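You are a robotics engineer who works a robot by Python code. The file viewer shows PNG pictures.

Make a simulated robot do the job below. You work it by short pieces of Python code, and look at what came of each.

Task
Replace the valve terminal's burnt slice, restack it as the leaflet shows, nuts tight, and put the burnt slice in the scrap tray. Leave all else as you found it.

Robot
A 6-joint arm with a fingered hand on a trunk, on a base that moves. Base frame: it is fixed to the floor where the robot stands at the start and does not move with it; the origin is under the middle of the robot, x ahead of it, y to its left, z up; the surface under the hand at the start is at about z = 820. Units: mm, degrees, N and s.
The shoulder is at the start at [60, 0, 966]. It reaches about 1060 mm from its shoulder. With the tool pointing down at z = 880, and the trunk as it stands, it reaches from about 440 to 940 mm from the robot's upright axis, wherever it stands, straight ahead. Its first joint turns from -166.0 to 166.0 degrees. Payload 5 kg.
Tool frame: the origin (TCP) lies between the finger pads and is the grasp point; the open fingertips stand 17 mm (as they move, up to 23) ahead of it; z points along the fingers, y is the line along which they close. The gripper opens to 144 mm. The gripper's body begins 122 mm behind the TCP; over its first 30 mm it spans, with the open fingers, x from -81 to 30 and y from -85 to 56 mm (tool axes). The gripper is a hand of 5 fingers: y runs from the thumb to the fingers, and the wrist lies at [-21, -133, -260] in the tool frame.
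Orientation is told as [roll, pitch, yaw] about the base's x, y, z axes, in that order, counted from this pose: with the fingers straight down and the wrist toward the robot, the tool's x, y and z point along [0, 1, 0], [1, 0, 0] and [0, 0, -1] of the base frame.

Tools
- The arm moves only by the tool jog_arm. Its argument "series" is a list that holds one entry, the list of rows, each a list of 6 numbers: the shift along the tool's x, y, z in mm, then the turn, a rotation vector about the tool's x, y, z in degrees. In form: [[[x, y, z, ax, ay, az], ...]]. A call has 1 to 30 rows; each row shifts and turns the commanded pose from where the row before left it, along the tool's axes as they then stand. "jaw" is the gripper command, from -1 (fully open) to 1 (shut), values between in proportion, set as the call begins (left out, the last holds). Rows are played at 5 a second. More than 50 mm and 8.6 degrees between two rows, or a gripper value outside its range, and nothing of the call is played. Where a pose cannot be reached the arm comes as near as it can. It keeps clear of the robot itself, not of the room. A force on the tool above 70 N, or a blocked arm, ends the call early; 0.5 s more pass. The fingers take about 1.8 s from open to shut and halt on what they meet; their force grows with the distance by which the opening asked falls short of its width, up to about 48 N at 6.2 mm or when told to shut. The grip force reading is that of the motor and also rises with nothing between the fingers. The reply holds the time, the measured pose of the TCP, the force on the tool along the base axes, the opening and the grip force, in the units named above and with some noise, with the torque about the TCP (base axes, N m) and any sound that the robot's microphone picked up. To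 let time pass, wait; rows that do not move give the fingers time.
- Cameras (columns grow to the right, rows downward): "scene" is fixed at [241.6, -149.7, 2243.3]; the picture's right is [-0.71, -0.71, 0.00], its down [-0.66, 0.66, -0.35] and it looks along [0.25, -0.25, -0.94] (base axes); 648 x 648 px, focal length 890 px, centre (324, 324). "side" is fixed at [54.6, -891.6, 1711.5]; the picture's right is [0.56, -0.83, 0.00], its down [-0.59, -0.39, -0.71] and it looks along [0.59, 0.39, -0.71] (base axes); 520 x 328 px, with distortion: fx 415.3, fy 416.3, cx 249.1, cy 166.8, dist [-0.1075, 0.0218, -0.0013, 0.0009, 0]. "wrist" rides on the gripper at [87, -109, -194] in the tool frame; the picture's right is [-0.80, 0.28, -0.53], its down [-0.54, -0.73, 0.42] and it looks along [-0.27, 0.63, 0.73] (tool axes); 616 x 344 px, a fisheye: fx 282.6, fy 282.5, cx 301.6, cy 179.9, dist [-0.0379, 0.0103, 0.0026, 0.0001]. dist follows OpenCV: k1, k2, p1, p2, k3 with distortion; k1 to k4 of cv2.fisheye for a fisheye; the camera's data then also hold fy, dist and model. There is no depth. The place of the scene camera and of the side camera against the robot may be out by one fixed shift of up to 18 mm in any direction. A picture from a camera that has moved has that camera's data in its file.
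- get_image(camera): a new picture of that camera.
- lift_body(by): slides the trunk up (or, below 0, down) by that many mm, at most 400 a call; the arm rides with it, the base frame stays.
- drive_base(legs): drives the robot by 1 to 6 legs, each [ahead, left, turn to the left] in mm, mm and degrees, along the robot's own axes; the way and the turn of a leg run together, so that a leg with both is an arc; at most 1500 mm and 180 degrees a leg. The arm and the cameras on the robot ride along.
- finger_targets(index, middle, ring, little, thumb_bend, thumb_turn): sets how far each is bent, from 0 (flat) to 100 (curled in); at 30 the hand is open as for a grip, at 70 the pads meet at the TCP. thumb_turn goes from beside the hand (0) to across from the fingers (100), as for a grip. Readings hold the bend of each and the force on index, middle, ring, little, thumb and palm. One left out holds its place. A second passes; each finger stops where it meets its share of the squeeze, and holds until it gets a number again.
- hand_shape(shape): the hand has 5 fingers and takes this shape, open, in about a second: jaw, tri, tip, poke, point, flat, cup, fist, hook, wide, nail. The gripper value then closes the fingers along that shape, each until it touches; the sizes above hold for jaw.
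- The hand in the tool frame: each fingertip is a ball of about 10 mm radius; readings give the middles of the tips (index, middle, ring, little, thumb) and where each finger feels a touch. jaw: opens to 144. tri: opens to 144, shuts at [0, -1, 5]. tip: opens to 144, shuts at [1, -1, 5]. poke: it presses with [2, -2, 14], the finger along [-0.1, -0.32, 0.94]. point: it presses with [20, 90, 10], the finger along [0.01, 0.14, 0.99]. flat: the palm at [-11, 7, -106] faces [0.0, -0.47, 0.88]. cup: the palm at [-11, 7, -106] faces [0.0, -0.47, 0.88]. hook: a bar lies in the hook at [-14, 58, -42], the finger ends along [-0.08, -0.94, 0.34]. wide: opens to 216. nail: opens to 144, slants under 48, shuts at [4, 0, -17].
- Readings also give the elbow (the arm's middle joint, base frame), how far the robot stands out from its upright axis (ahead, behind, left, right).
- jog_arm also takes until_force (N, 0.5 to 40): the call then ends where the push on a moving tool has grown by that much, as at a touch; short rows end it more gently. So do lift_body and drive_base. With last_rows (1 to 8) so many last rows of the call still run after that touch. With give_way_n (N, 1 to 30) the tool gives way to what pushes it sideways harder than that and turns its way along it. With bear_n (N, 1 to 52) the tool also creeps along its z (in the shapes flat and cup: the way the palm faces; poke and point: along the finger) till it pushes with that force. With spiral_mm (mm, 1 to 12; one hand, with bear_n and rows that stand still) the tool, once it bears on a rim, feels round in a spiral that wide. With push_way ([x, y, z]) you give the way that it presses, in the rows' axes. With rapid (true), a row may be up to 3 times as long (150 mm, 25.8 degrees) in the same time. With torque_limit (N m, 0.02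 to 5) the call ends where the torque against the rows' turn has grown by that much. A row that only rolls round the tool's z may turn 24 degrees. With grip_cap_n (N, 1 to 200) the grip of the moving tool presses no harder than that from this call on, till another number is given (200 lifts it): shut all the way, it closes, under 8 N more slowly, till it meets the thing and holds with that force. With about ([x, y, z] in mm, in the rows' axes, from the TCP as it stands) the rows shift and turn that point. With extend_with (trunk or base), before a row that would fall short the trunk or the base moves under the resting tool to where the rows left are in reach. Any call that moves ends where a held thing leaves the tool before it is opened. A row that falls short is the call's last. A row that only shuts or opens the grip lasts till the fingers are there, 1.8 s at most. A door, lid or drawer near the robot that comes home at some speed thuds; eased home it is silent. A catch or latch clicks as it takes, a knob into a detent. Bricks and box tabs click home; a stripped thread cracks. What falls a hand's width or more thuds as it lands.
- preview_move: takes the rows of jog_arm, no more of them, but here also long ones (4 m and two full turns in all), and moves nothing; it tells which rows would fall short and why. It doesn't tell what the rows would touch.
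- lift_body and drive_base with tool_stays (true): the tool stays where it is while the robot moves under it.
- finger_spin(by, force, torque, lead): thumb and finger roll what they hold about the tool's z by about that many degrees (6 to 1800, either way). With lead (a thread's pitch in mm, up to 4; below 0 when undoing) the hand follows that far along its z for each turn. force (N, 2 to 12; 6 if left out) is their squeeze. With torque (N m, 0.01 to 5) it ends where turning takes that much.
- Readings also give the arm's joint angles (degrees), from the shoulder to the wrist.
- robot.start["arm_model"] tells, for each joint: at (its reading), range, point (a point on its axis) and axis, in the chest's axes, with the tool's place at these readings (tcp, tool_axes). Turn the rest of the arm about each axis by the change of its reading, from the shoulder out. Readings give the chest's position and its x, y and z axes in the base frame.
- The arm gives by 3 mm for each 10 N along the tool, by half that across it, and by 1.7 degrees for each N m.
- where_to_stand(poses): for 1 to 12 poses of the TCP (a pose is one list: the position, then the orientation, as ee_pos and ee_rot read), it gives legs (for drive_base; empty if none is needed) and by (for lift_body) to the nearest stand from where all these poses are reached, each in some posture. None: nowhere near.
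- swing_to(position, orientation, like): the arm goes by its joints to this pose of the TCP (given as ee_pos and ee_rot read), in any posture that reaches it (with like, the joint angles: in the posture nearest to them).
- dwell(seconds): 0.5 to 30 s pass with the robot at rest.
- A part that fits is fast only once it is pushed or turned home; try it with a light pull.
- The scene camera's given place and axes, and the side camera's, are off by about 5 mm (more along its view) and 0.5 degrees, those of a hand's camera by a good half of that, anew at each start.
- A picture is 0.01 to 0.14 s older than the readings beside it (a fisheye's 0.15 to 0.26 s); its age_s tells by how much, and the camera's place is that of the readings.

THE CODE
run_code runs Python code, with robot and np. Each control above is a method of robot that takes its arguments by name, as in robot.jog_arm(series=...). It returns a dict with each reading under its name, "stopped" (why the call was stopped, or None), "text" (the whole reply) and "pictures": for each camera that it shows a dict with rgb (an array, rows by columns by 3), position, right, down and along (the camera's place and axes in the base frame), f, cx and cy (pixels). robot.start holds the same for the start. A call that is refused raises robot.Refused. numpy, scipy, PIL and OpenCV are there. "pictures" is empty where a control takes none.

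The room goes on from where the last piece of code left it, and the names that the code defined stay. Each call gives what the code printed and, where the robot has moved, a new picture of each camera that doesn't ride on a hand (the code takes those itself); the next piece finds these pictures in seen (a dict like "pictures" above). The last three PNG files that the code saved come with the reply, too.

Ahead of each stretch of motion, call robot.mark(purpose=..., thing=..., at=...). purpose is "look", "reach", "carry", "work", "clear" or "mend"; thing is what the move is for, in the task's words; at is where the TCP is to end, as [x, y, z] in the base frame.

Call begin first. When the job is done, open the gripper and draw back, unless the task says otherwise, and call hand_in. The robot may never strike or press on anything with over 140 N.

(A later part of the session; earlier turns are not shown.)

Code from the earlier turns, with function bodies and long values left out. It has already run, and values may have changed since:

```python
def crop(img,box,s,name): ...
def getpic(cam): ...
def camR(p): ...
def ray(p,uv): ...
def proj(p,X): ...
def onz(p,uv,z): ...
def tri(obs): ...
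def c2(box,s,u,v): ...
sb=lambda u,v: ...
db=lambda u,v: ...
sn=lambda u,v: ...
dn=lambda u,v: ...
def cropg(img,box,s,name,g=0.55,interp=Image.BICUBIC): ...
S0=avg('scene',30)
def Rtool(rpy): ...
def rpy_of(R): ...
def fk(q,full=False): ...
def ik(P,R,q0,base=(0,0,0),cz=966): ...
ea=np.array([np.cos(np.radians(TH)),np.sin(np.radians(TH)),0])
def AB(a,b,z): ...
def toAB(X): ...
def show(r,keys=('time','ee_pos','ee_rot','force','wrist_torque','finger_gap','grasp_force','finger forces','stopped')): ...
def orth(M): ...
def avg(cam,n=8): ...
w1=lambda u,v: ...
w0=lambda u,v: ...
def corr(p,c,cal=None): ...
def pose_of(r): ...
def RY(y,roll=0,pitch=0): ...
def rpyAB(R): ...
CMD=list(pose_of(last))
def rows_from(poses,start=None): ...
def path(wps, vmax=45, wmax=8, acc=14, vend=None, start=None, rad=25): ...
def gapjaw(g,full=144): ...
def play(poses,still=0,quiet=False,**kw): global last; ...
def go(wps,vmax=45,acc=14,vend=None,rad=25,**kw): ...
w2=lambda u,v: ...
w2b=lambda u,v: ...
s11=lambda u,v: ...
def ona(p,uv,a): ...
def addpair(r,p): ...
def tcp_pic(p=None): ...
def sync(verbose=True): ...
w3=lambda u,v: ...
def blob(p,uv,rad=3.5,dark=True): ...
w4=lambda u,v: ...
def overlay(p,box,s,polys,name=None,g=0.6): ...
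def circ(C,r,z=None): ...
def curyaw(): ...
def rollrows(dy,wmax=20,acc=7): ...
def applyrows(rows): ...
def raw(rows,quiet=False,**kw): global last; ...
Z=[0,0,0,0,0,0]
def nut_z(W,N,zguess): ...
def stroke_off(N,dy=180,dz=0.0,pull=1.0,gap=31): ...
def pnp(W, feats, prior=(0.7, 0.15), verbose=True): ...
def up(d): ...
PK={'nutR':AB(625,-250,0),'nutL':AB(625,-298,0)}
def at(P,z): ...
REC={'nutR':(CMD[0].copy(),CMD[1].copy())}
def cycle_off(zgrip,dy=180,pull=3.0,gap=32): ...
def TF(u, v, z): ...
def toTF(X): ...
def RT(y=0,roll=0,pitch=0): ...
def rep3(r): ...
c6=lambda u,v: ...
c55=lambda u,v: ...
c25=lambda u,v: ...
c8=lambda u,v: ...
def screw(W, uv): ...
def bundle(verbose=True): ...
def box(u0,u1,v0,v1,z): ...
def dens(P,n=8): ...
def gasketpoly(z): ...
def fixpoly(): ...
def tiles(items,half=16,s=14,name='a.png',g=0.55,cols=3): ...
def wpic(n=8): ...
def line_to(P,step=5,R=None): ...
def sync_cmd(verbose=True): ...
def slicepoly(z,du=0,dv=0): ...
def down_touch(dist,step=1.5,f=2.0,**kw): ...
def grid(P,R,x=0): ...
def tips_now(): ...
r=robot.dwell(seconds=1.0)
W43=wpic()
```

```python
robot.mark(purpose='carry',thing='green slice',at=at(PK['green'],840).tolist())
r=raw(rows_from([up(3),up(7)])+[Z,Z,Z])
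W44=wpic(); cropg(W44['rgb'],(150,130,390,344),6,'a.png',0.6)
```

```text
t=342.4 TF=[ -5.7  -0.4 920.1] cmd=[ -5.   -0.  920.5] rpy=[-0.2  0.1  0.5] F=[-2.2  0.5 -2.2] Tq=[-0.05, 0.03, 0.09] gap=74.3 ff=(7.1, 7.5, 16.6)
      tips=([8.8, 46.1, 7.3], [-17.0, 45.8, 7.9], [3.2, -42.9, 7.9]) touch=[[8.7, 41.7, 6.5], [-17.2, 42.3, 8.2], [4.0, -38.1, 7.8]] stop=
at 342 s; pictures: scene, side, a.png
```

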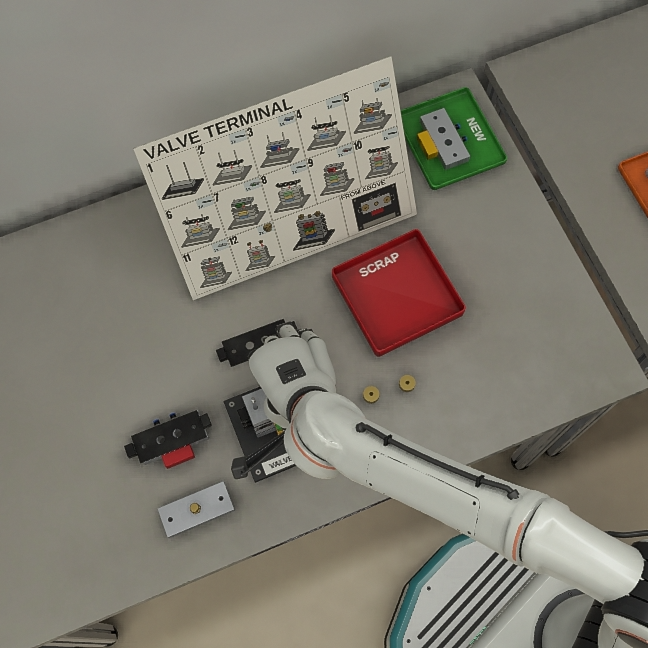

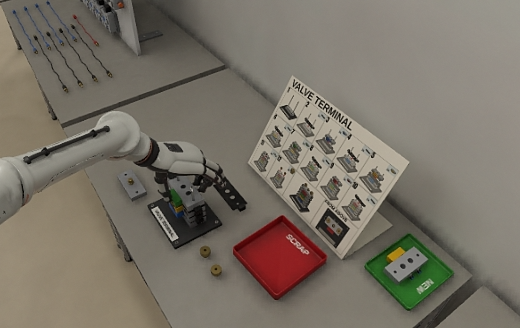

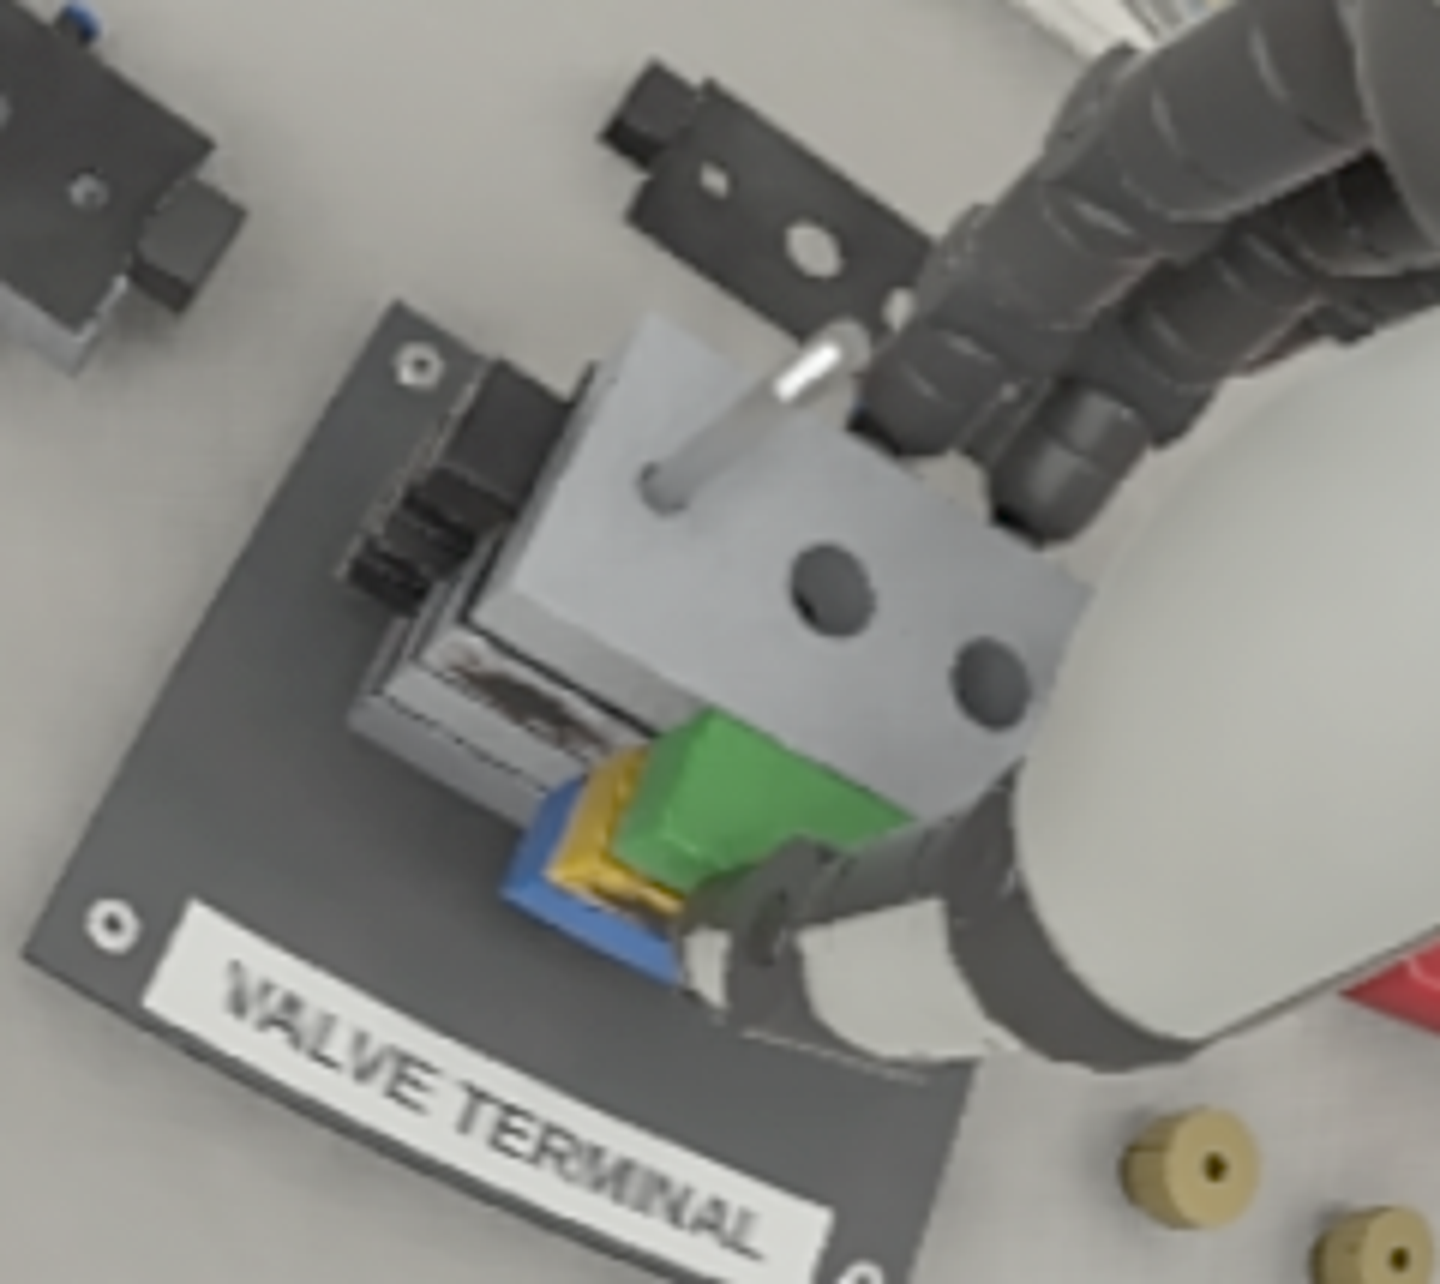

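```python
zs=list(np.arange(925,991,5))+[993]
r=raw(rows_from([(TF(-6.2,0,z),RT(0.4)) for z in zs])+[Z,Z],until_force=8)
W45=wpic(); cropg(W45['rgb'],(150,130,390,344),6,'a.png',0.6)
```

```text
t=346.0 TF=[ -7.5   0.7 993.2] cmd=[ -6.2  -0.  993. ] rpy=[-0.2  0.1  0.9] F=[-0.1 -0.5 -1.7] Tq=[0.01, -0.02, 0.01] gap=74.2 ff=(8.7, 7.7, 16.3)
      tips=([8.1, 47.5, 7.6], [-16.8, 47.1, 8.1], [3.5, -43.2, 7.6]) touch=[[8.5, 42.8, 7.2], [-17.5, 41.7, 8.2], [3.1, -37.0, 7.6]] stop=
at 346 s; pictures: scene, side, a.png
```

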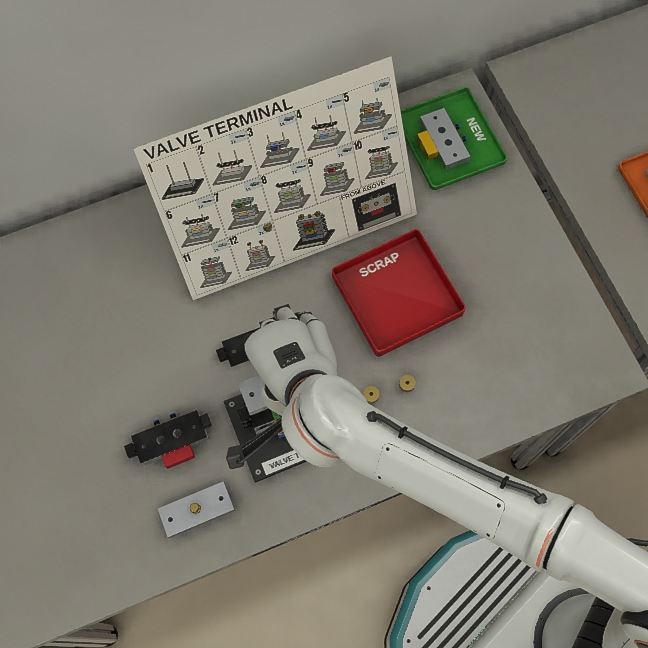

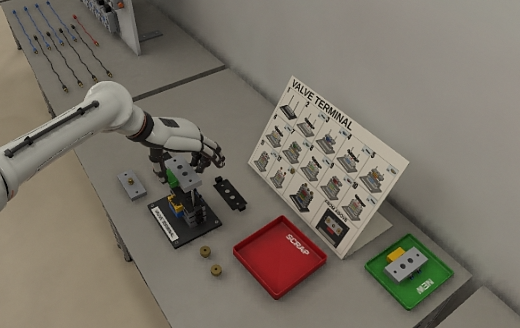

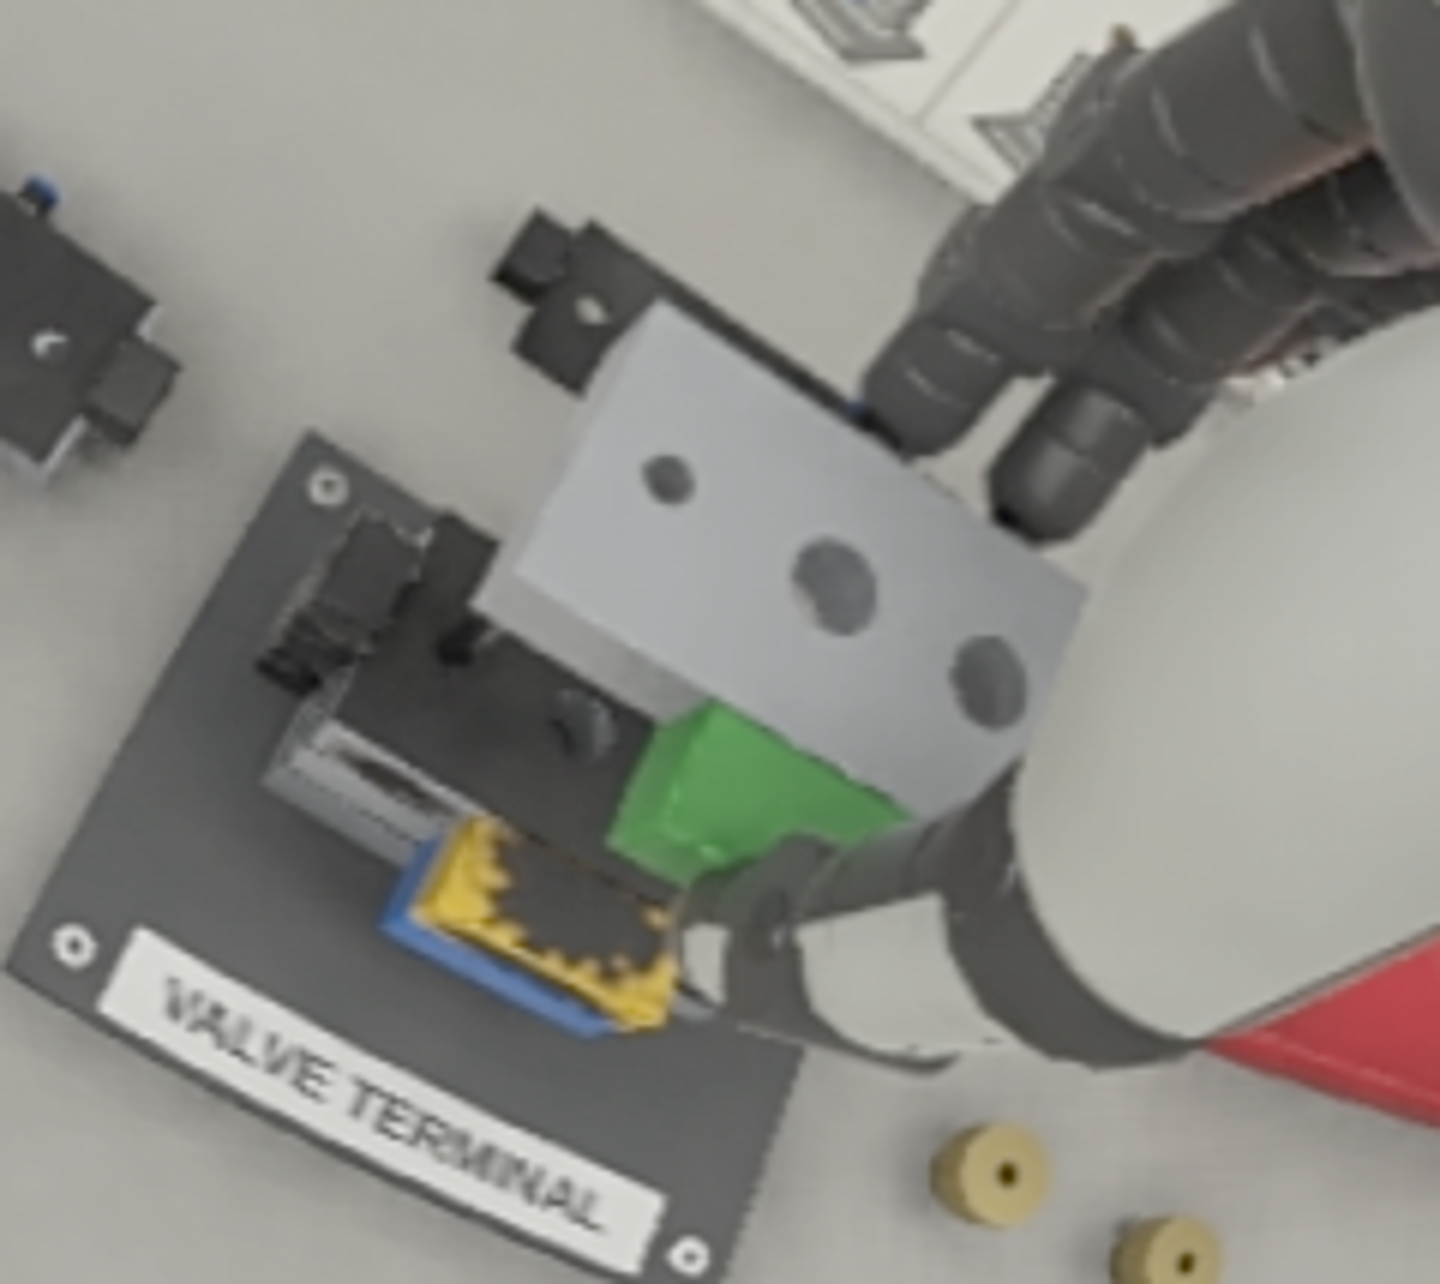

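```python
print(toAB(onz(corr(S0,'scene'),(193,299),822)),toAB(onz(corr(S0,'scene'),(417,214),822)))
PK['green']=AB(806,78,0)
robot.mark(purpose='carry',thing='green slice',at=at(PK['green'],840).tolist())
r=go([up(10),(at(PK['green'],1000),RT()),(at(PK['green'],852),RT())],rad=40,vmax=38,acc=10)
r=down_touch(17,step=1.6,f=2.5)
W46=wpic(6); cropg(W46['rgb'],(150,130,390,344),5,'a.png',0.6)
```

```text
[899.5 -36.1 822. ] [ 902.  -457.4  822. ]
t=349.3 TF=[150.6 185.7 852.6] cmd=[152.8 185.  852. ] rpy=[-0.1  0.1  0.4] F=[-0.1 -0.3 -1.3] Tq=[-0.02, 0.02, 0.0] gap=74.3 ff=(8.7, 7.5, 16.5)
      tips=([8.1, 47.5, 7.6], [-16.8, 47.1, 8.1], [3.5, -43.2, 7.6]) touch=[[9.2, 43.9, 7.2], [-16.9, 41.6, 7.8], [3.0, -37.4, 7.6]] stop= 
cmd offset [0.31, -0.24, 0.28] sd [0.37, 0.79, 0.52]
t=351.7 TF=[152.7 184.2 841. ] cmd=[153.1 184.8 841.3] rpy=[0.  0.3 0.2] F=[ 0.2  0.7 -0.2] Tq=[0.01, 0.0, 0.01] gap=74.3 ff=(8.6, 7.6, 16.6)
      tips=([8.1, 47.5, 7.6], [-16.8, 47.1, 8.1], [3.5, -43.2, 7.6]) touch=[[8.0, 42.9, 7.2], [-17.0, 42.0, 7.4], [2.5, -37.0, 7.7]] stop=stopped in row 10: the force on the tool changed by as much as was ask
at 352 s; pictures: scene, side, a.png
```

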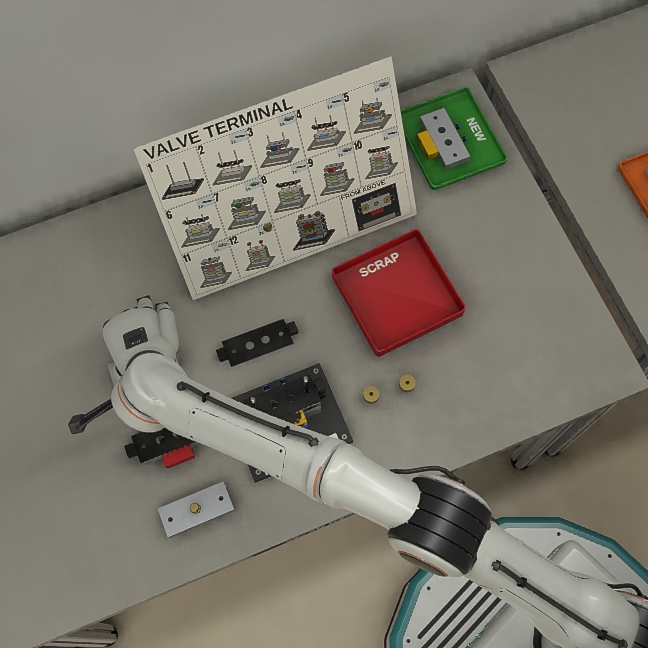

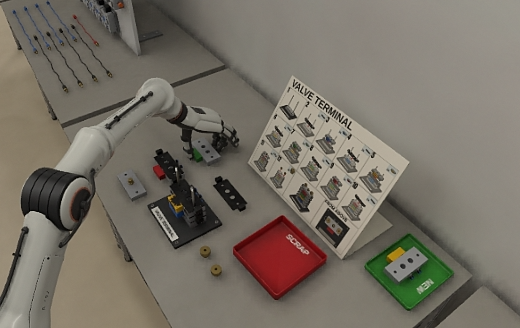

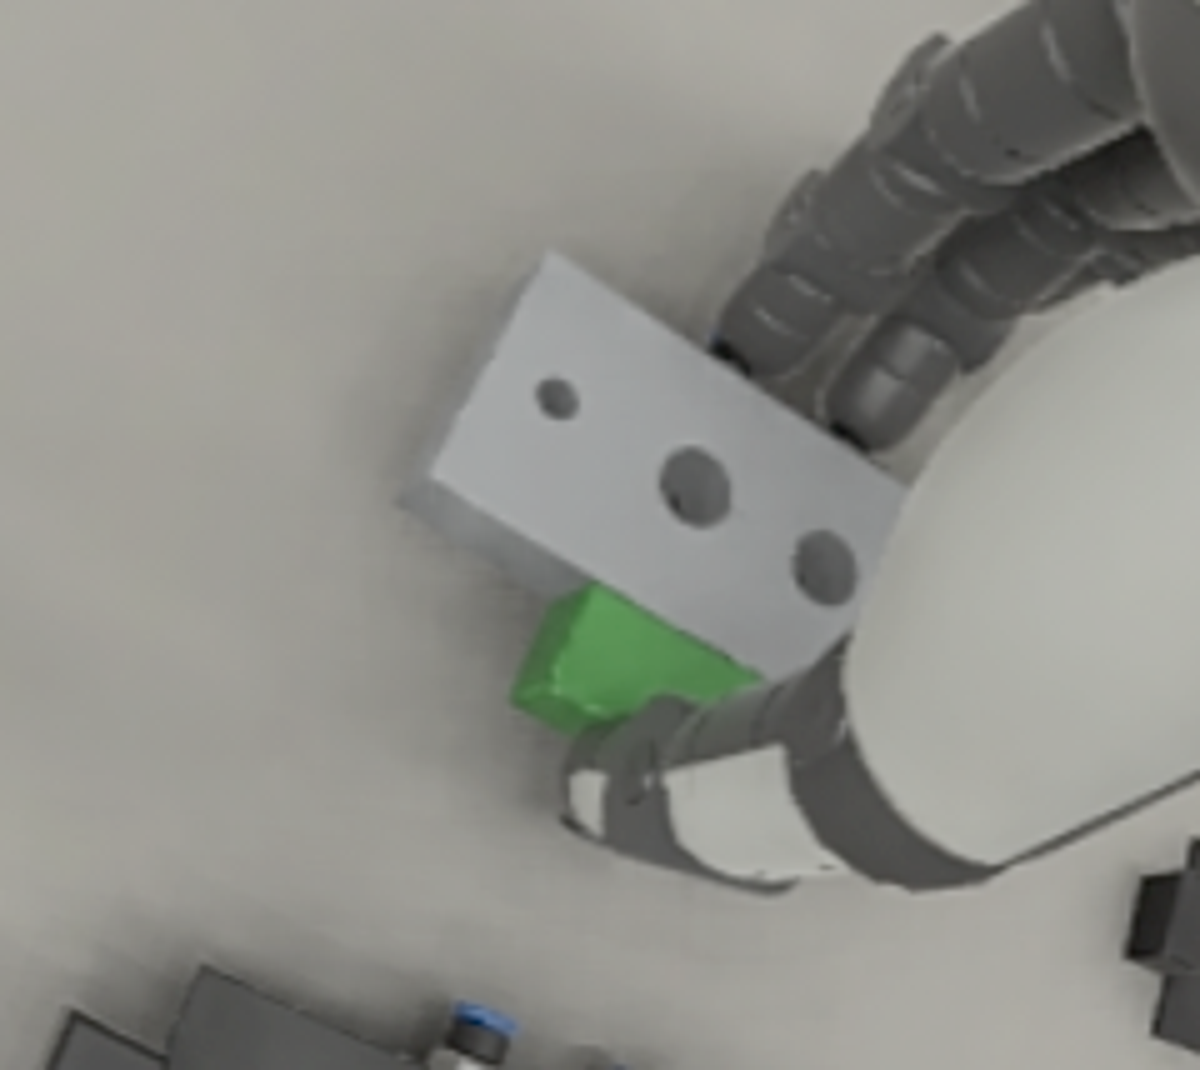

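```python
REC['green']=(CMD[0].copy(),CMD[1].copy())
robot.mark(purpose='clear',thing='green slice',at=at(PK['green'],900).tolist())
r=robot.finger_targets(index=41,middle=41,thumb_bend=41); last=r; rep3(r); print(r['bend'])
W47=wpic(6); cropg(W47['rgb'],(150,130,390,344),5,'a.png',0.6)
```

```text
t=352.9 TF=[152.5 183.3 840.3] cmd=[153.1 184.8 841.3] rpy=[-0.1  0.1  0.3] F=[-0.3  0.2  0.2] Tq=[-0.01, -0.0, 0.01] gap=95.0 ff=(0.1, 0.0, 0.1)
      tips=([7.7, 61.9, 6.4], [-16.1, 61.8, 6.0], [2.4, -47.6, 5.4]) touch=[] stop= 
[41.0, 41.0, 25.0, 25.0, 45.0, 99.0]
at 353 s; pictures: scene, side, a.png
```

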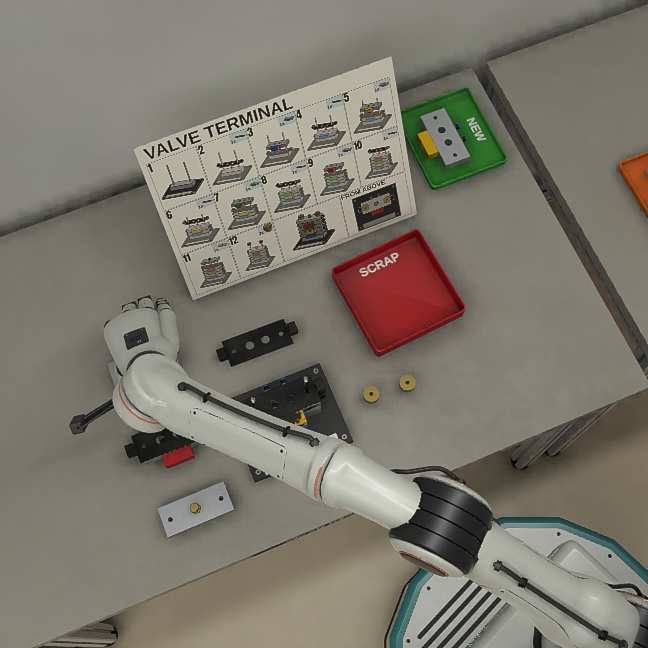

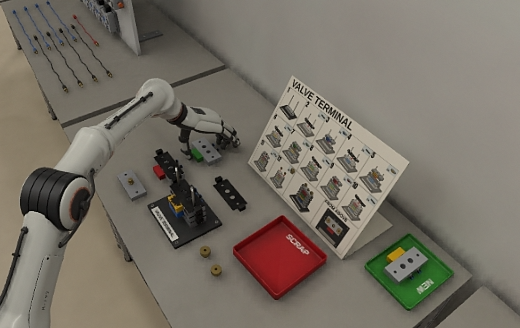

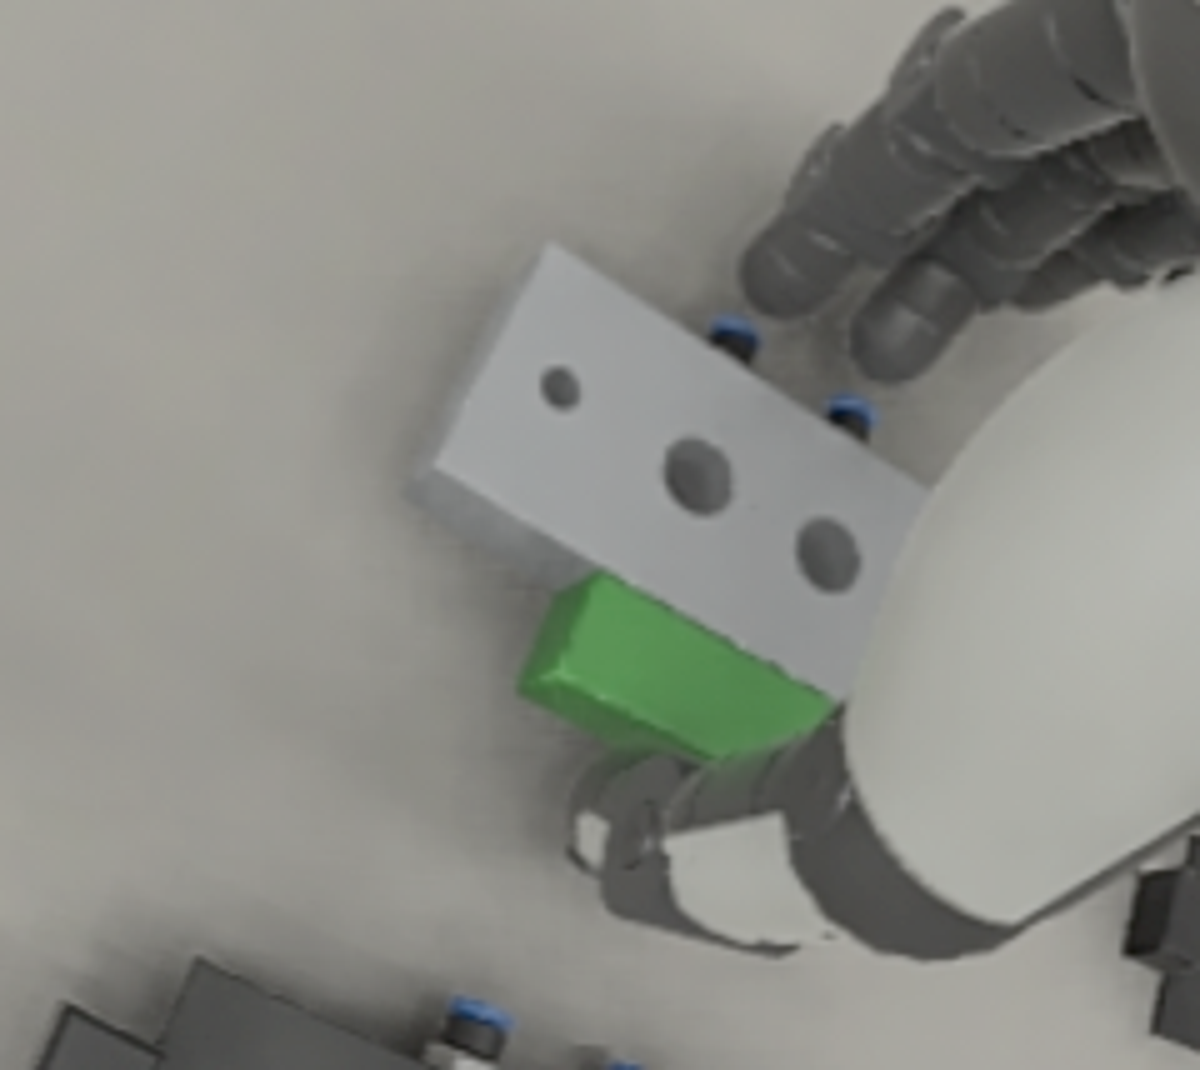

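```python
robot.mark(purpose='reach',thing='gasket above the burnt slice',at=TF(3.5,0.5,910).tolist())
r=go([(CMD[0]-2*ea+[0,0,6],RT()),(CMD[0]-2*ea+[0,0,75],RT(3)),(AB(780,55,1008),RT(30)),(TF(3.5,0.5,1010),RT(88)),(TF(3.5,0.5,992),RT(90))],rad=45,acc=10)
r=robot.hand_shape(shape='tip'); last=r; rep3(r)
r=go([(TF(3.5,0.5,935),RT(90))],vmax=18,acc=8,vend=6)
t=tips_now(); print(t[0],t[4])
W48=wpic()
overlay(corr(W48,'wrist'),(130,130,400,344),5.5,gasketpoly(895)+fixpoly(),'a.png',0.5)
```

```text
t=356.8 TF=[  4.4  -0.4 992.2] cmd=[  3.5   0.5 992. ] rpy=[ 0.   0.1 90.4] F=[-0.6 -0.  -0.1] Tq=[0.03, -0.02, 0.0] gap=95.3 ff=(0.0, 0.0, 0.0)
      tips=([7.7, 61.9, 6.4], [-14.9, 61.3, 6.1], [2.4, -47.6, 5.4]) touch=[] stop= 
t=357.7 TF=[  4.2  -0.1 992.2] cmd=[  3.5   0.5 992. ] rpy=[ 0.1  0.2 90.3] F=[0.7 0.2 0.5] Tq=[-0.01, -0.03, 0.01] gap=132.4 ff=(0.0, 0.0, 0.0)
      tips=([1.0, 76.6, 5.0], [-13.5, -4.4, -61.6], [1.6, -82.4, 2.5]) touch=[] stop= 
t=359.3 TF=[  3.4   0.1 935.2] cmd=[  3.5   0.5 935. ] rpy=[ 0.2  0.1 90.3] F=[-0.3  0.5 -0.8] Tq=[-0.02, -0.01, -0.03] gap=133.4 ff=(0.0, 0.0, 0.0)
      tips=([0.2, 76.1, 5.7], [-13.0, -4.1, -66.1], [0.1, -82.6, 2.7]) touch=[] stop= 
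[ 0.4 75.8  6. ] [  0.7 -82.    3. ]
at 362 s; pictures: scene, side, a.png
```

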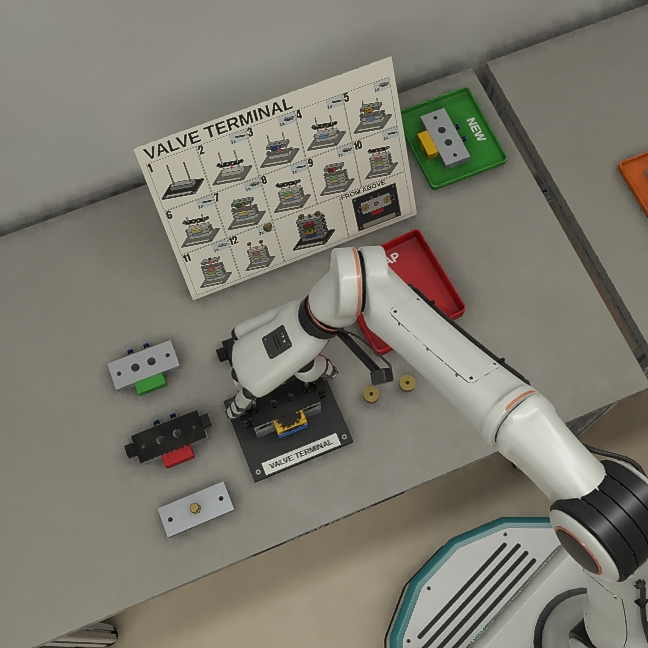

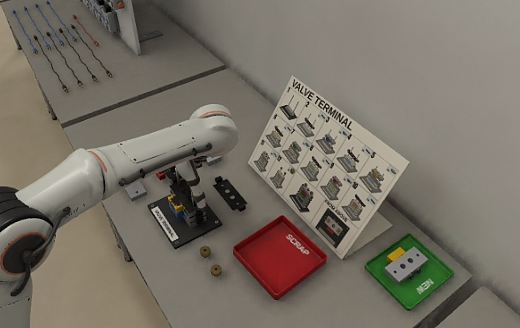

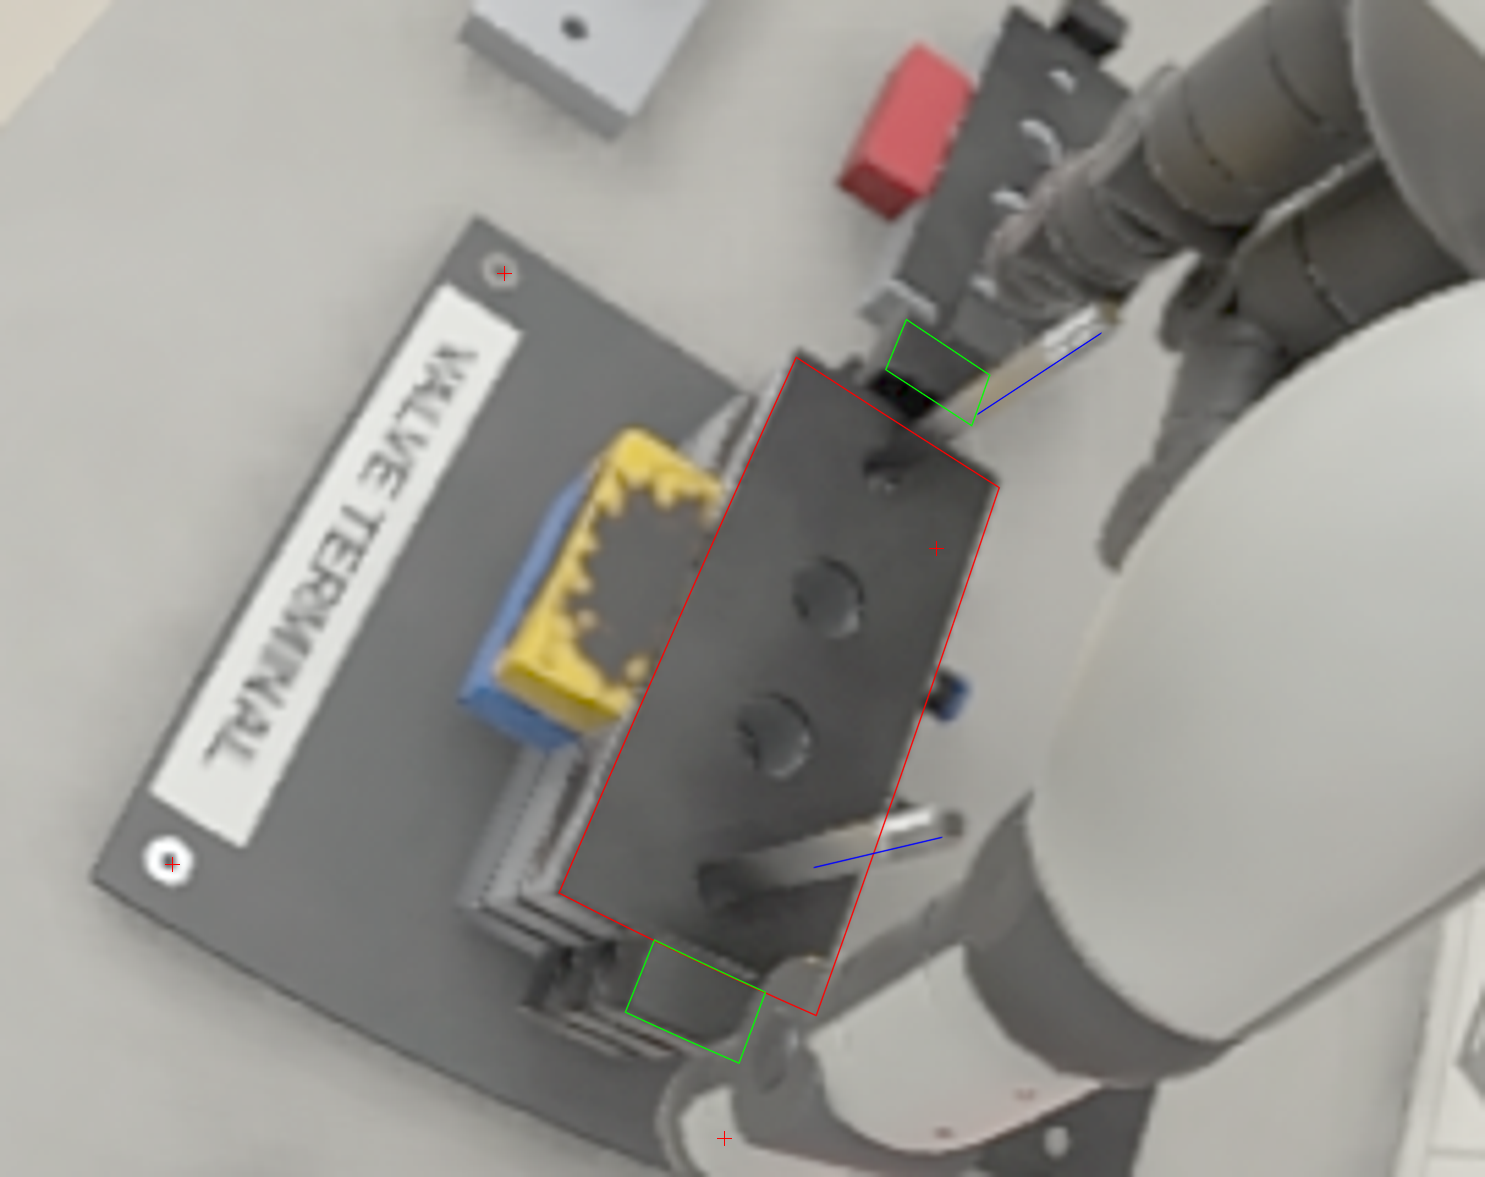

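```python
r=robot.finger_targets(index=28); last=r; rep3(r); print(r['bend'])
t=np.array(r['fingertips']); gap=t[0][1]-t[4][1]-22.6; dv=-(t[0][1]+t[4][1])/2+0.4; du=max(3.5,(t[0][0]+t[4][0])/2); print(gap,dv,du)
if gap>139.5:
    r=raw(rows_from(line_to(TF(du,dv,910),4)),until_force=3)
    W49=wpic(); cropg(W49['rgb'],(150,130,390,344),6,'a.png',0.5)
```

```text
t=365.4 TF=[  3.3   0.1 935.7] cmd=[  3.5   0.5 935. ] rpy=[ 0.   0.2 90.4] F=[-0.2 -0.2  0. ] Tq=[0.01, 0.02, -0.01] gap=152.7 ff=(0.1, 0.1, 0.0)
      tips=([9.4, 85.6, 2.9], [-13.0, -4.1, -66.1], [0.1, -82.6, 2.7]) touch=[] stop= 
[28.0, 93.0, 95.0, 96.0, 34.0, 97.0]
145.6 -1.1 4.75
t=367.3 TF=[  4.2   0.2 909.3] cmd=[  4.7  -1.1 910. ] rpy=[ 0.   0.1 90.4] F=[-0.1  0.3 -0.1] Tq=[0.03, -0.03, 0.03] gap=149.8 ff=(0.2, 0.0, 0.0)
      tips=([9.2, 81.2, 3.8], [-13.0, -4.1, -66.1], [0.1, -82.6, 2.7]) touch=[] stop=
at 367 s; pictures: scene, side, a.png
```

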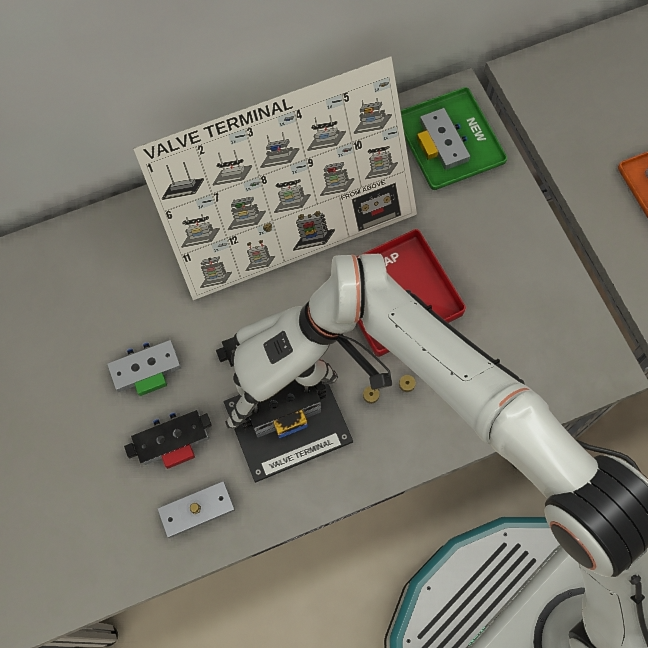

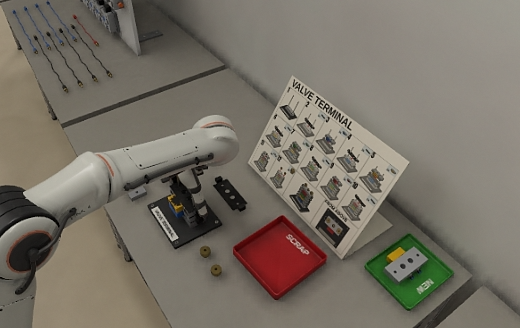

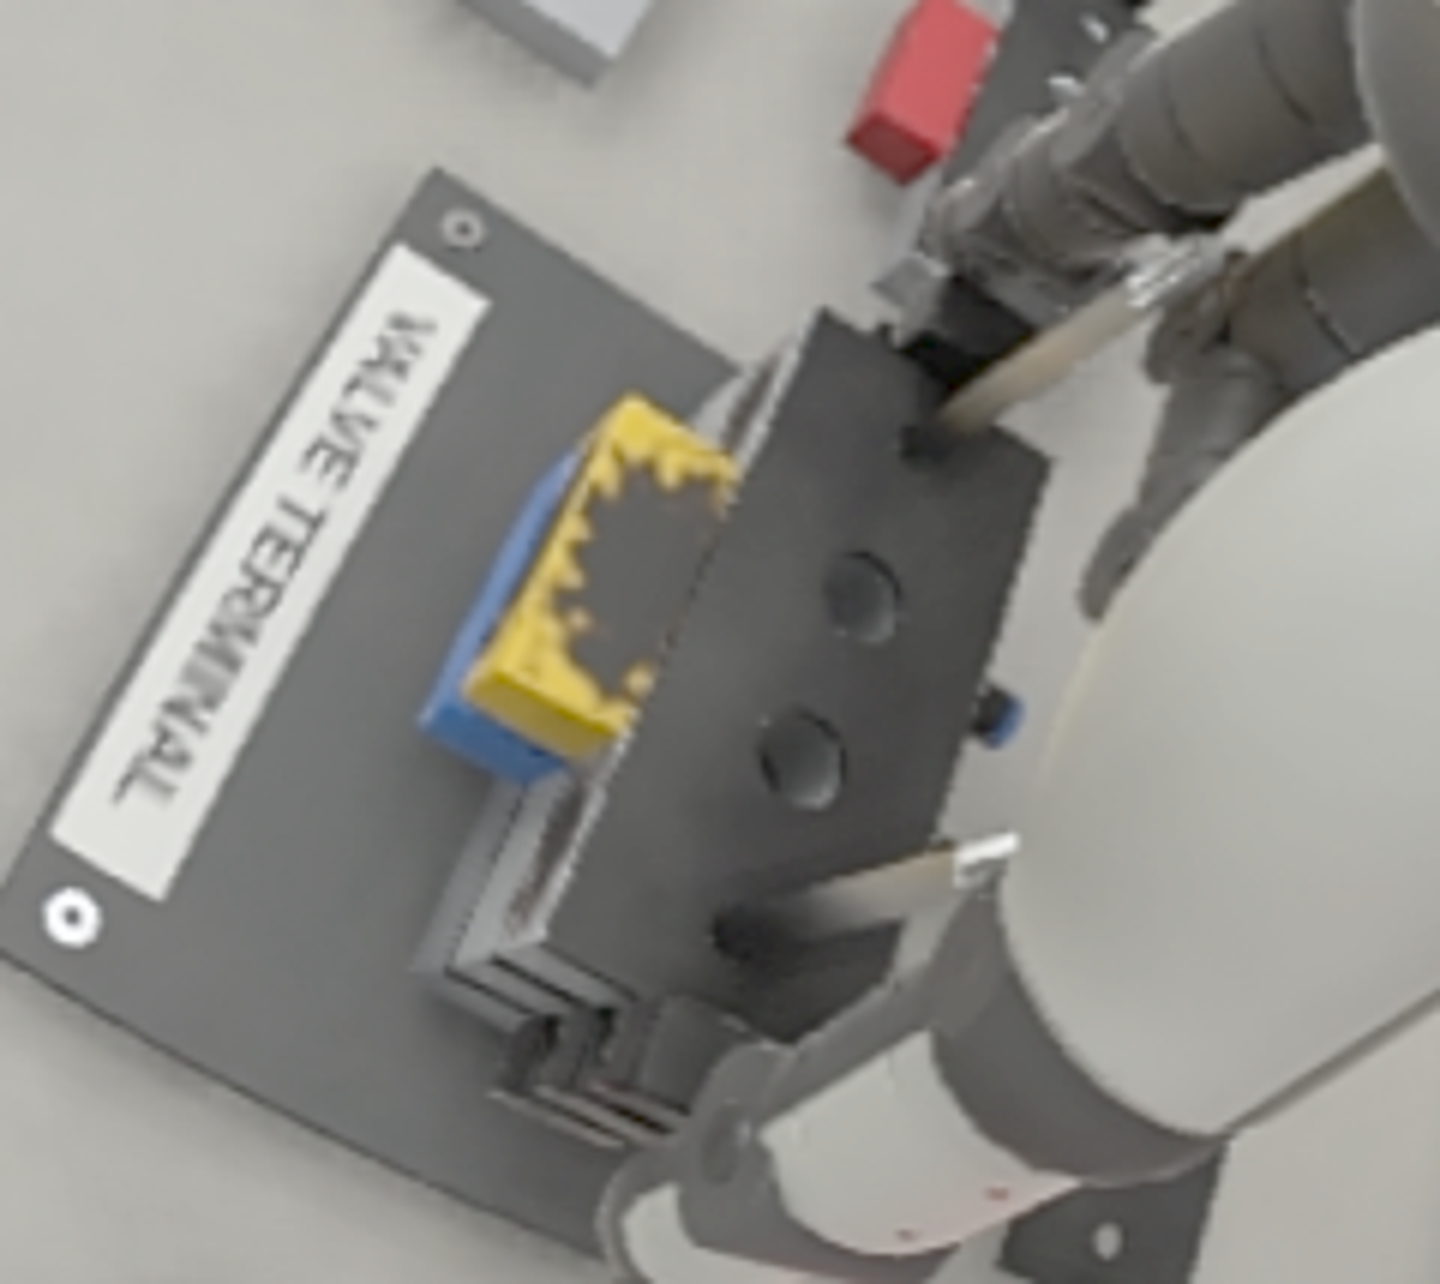

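```python
r=raw([Z],grip_cap_n=10,quiet=True)
r=robot.finger_targets(index=42,thumb_bend=42); last=r; rep3(r); print(r['bend'])
W50=wpic(); cropg(W50['rgb'],(150,130,390,344),6,'a.png',0.5)
```

```text
t=368.8 TF=[  6.5  -3.2 908.8] cmd=[  4.7  -1.1 910. ] rpy=[ 0.   0.2 90.4] F=[ 0.2 -2.2  0.1] Tq=[-0.03, 0.05, 0.02] gap=148.4 ff=(0.0, 0.0, 6.8)
      tips=([10.2, 86.8, 2.2], [-13.0, -4.1, -66.1], [2.7, -76.4, 2.7]) touch=[[3.2, -67.1, 2.9]] stop= 
[27.0, 93.0, 95.0, 96.0, 39.0, 97.0]
at 369 s; pictures: scene, side, a.png
```

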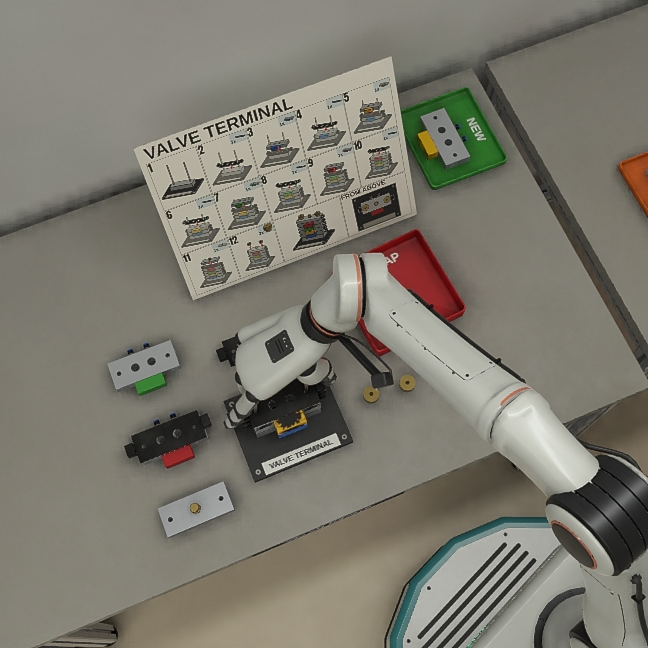

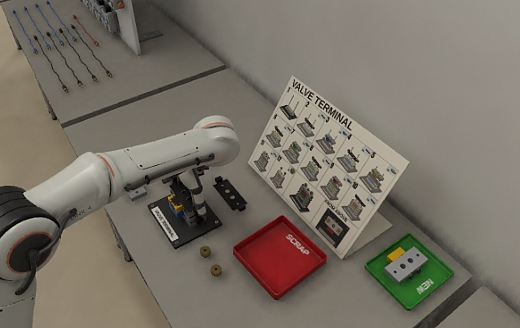

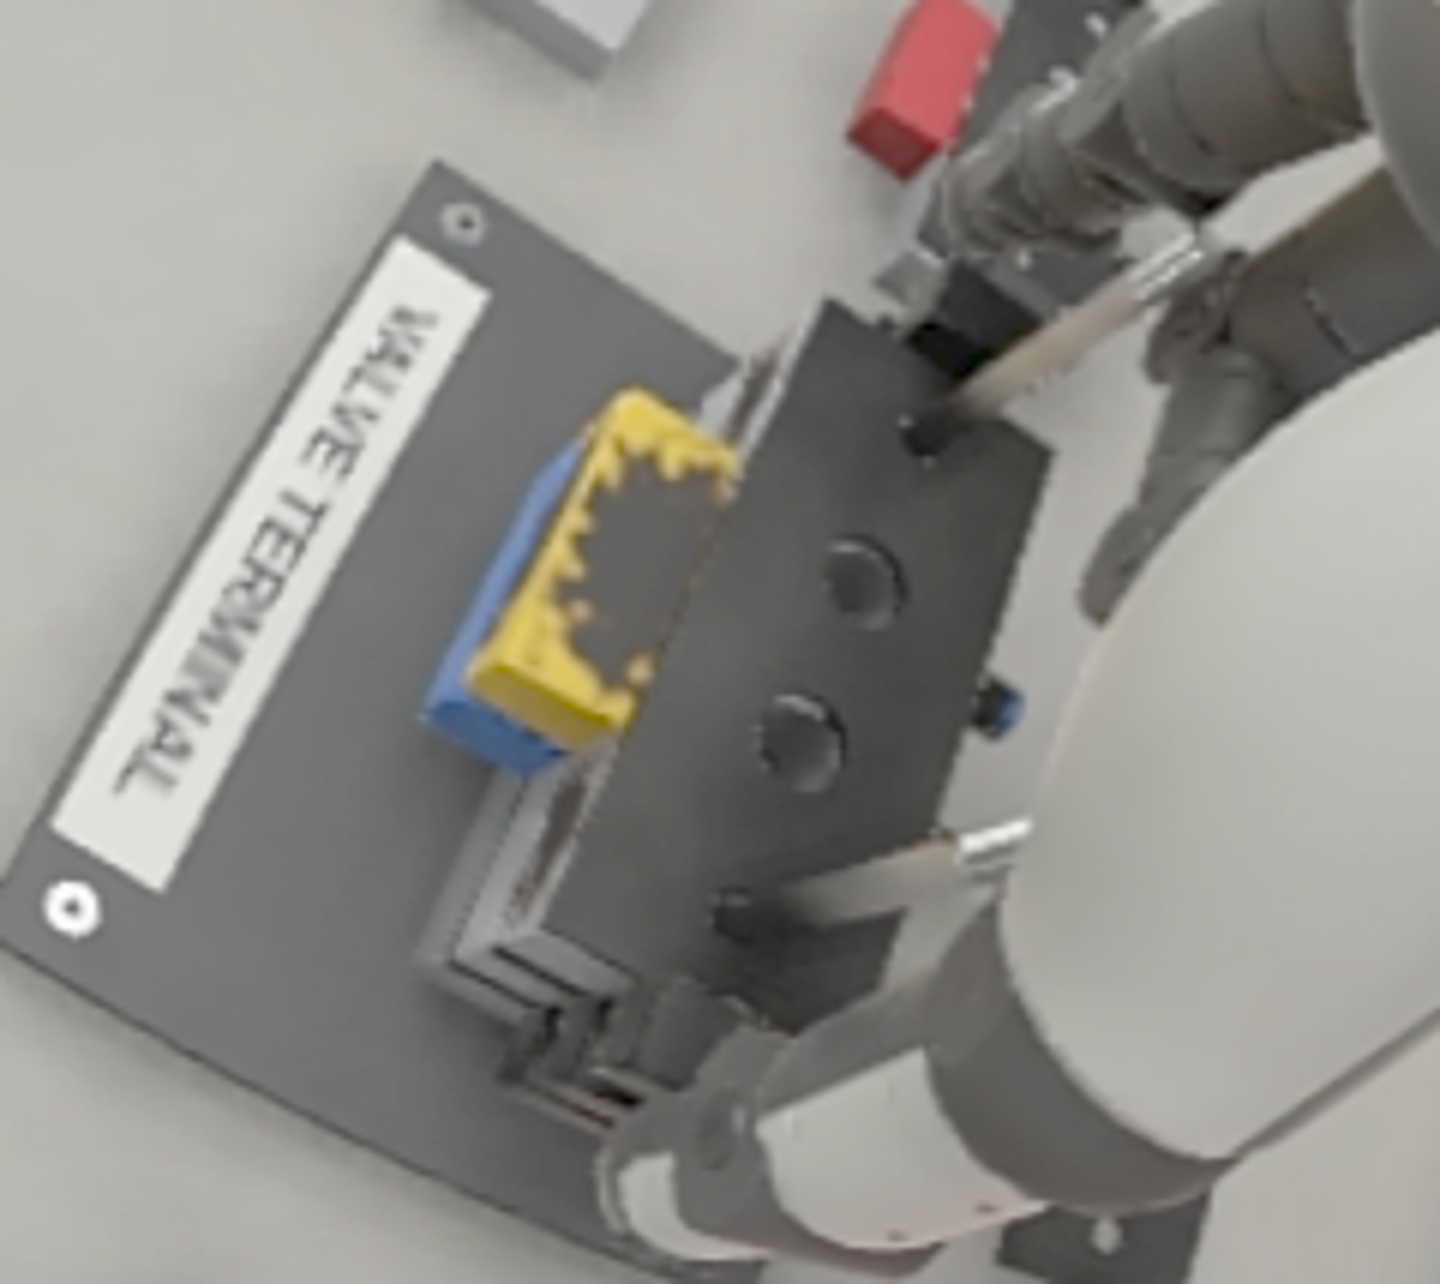

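```python
r=robot.dwell(seconds=0.8); last=r; rep3(r); print(r['bend'])
```

```text
t=369.6 TF=[  6.5  -3.2 908.8] cmd=[  4.7  -1.1 910. ] rpy=[-0.   0.3 90.4] F=[ 0.6 -7.1  0.1] Tq=[-0.06, -0.0, 0.06] gap=148.4 ff=(0.1, 0.0, 7.4)
      tips=([10.2, 86.8, 2.2], [-13.0, -4.1, -66.1], [2.7, -76.4, 2.7]) touch=[[3.6, -67.2, 3.1]] stop= 
[27.0, 93.0, 95.0, 96.0, 39.0, 97.0]
at 370 s; pictures: scene, side
```

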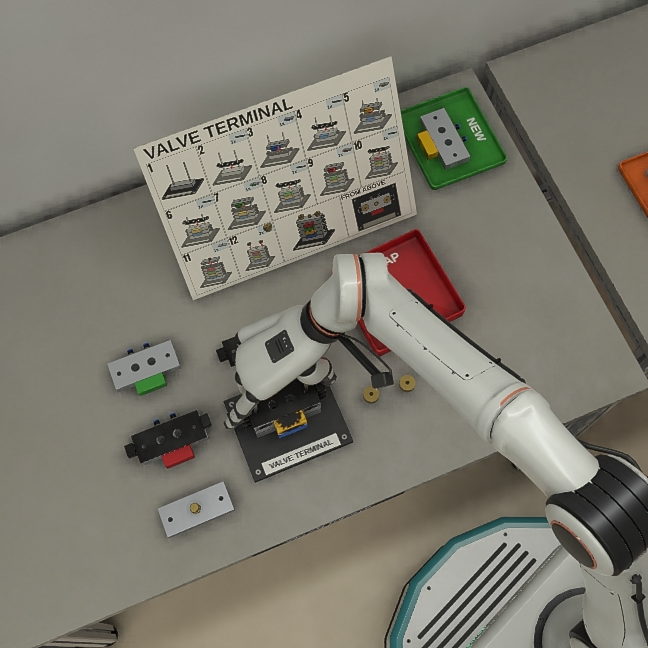

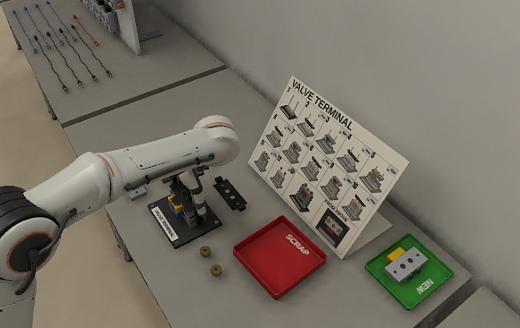

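```python
r=robot.finger_targets(index=42); last=r; rep3(r); print(r['bend'])
W50=wpic(); cropg(W50['rgb'],(150,130,390,344),6,'a.png',0.5)
```

```text
t=370.9 TF=[  6.4  -3.1 908.8] cmd=[  4.7  -1.1 910. ] rpy=[-0.   0.3 90.4] F=[ 0.6 -7.2  0.4] Tq=[-0.06, -0.01, 0.03] gap=147.4 ff=(0.0, 0.1, 7.4)
      tips=([9.9, 85.9, 3.6], [-13.0, -4.1, -66.1], [2.7, -76.4, 2.7]) touch=[[3.5, -67.6, 3.0]] stop= 
[28.0, 93.0, 95.0, 96.0, 39.0, 97.0]
at 371 s; pictures: scene, side, a.png
```

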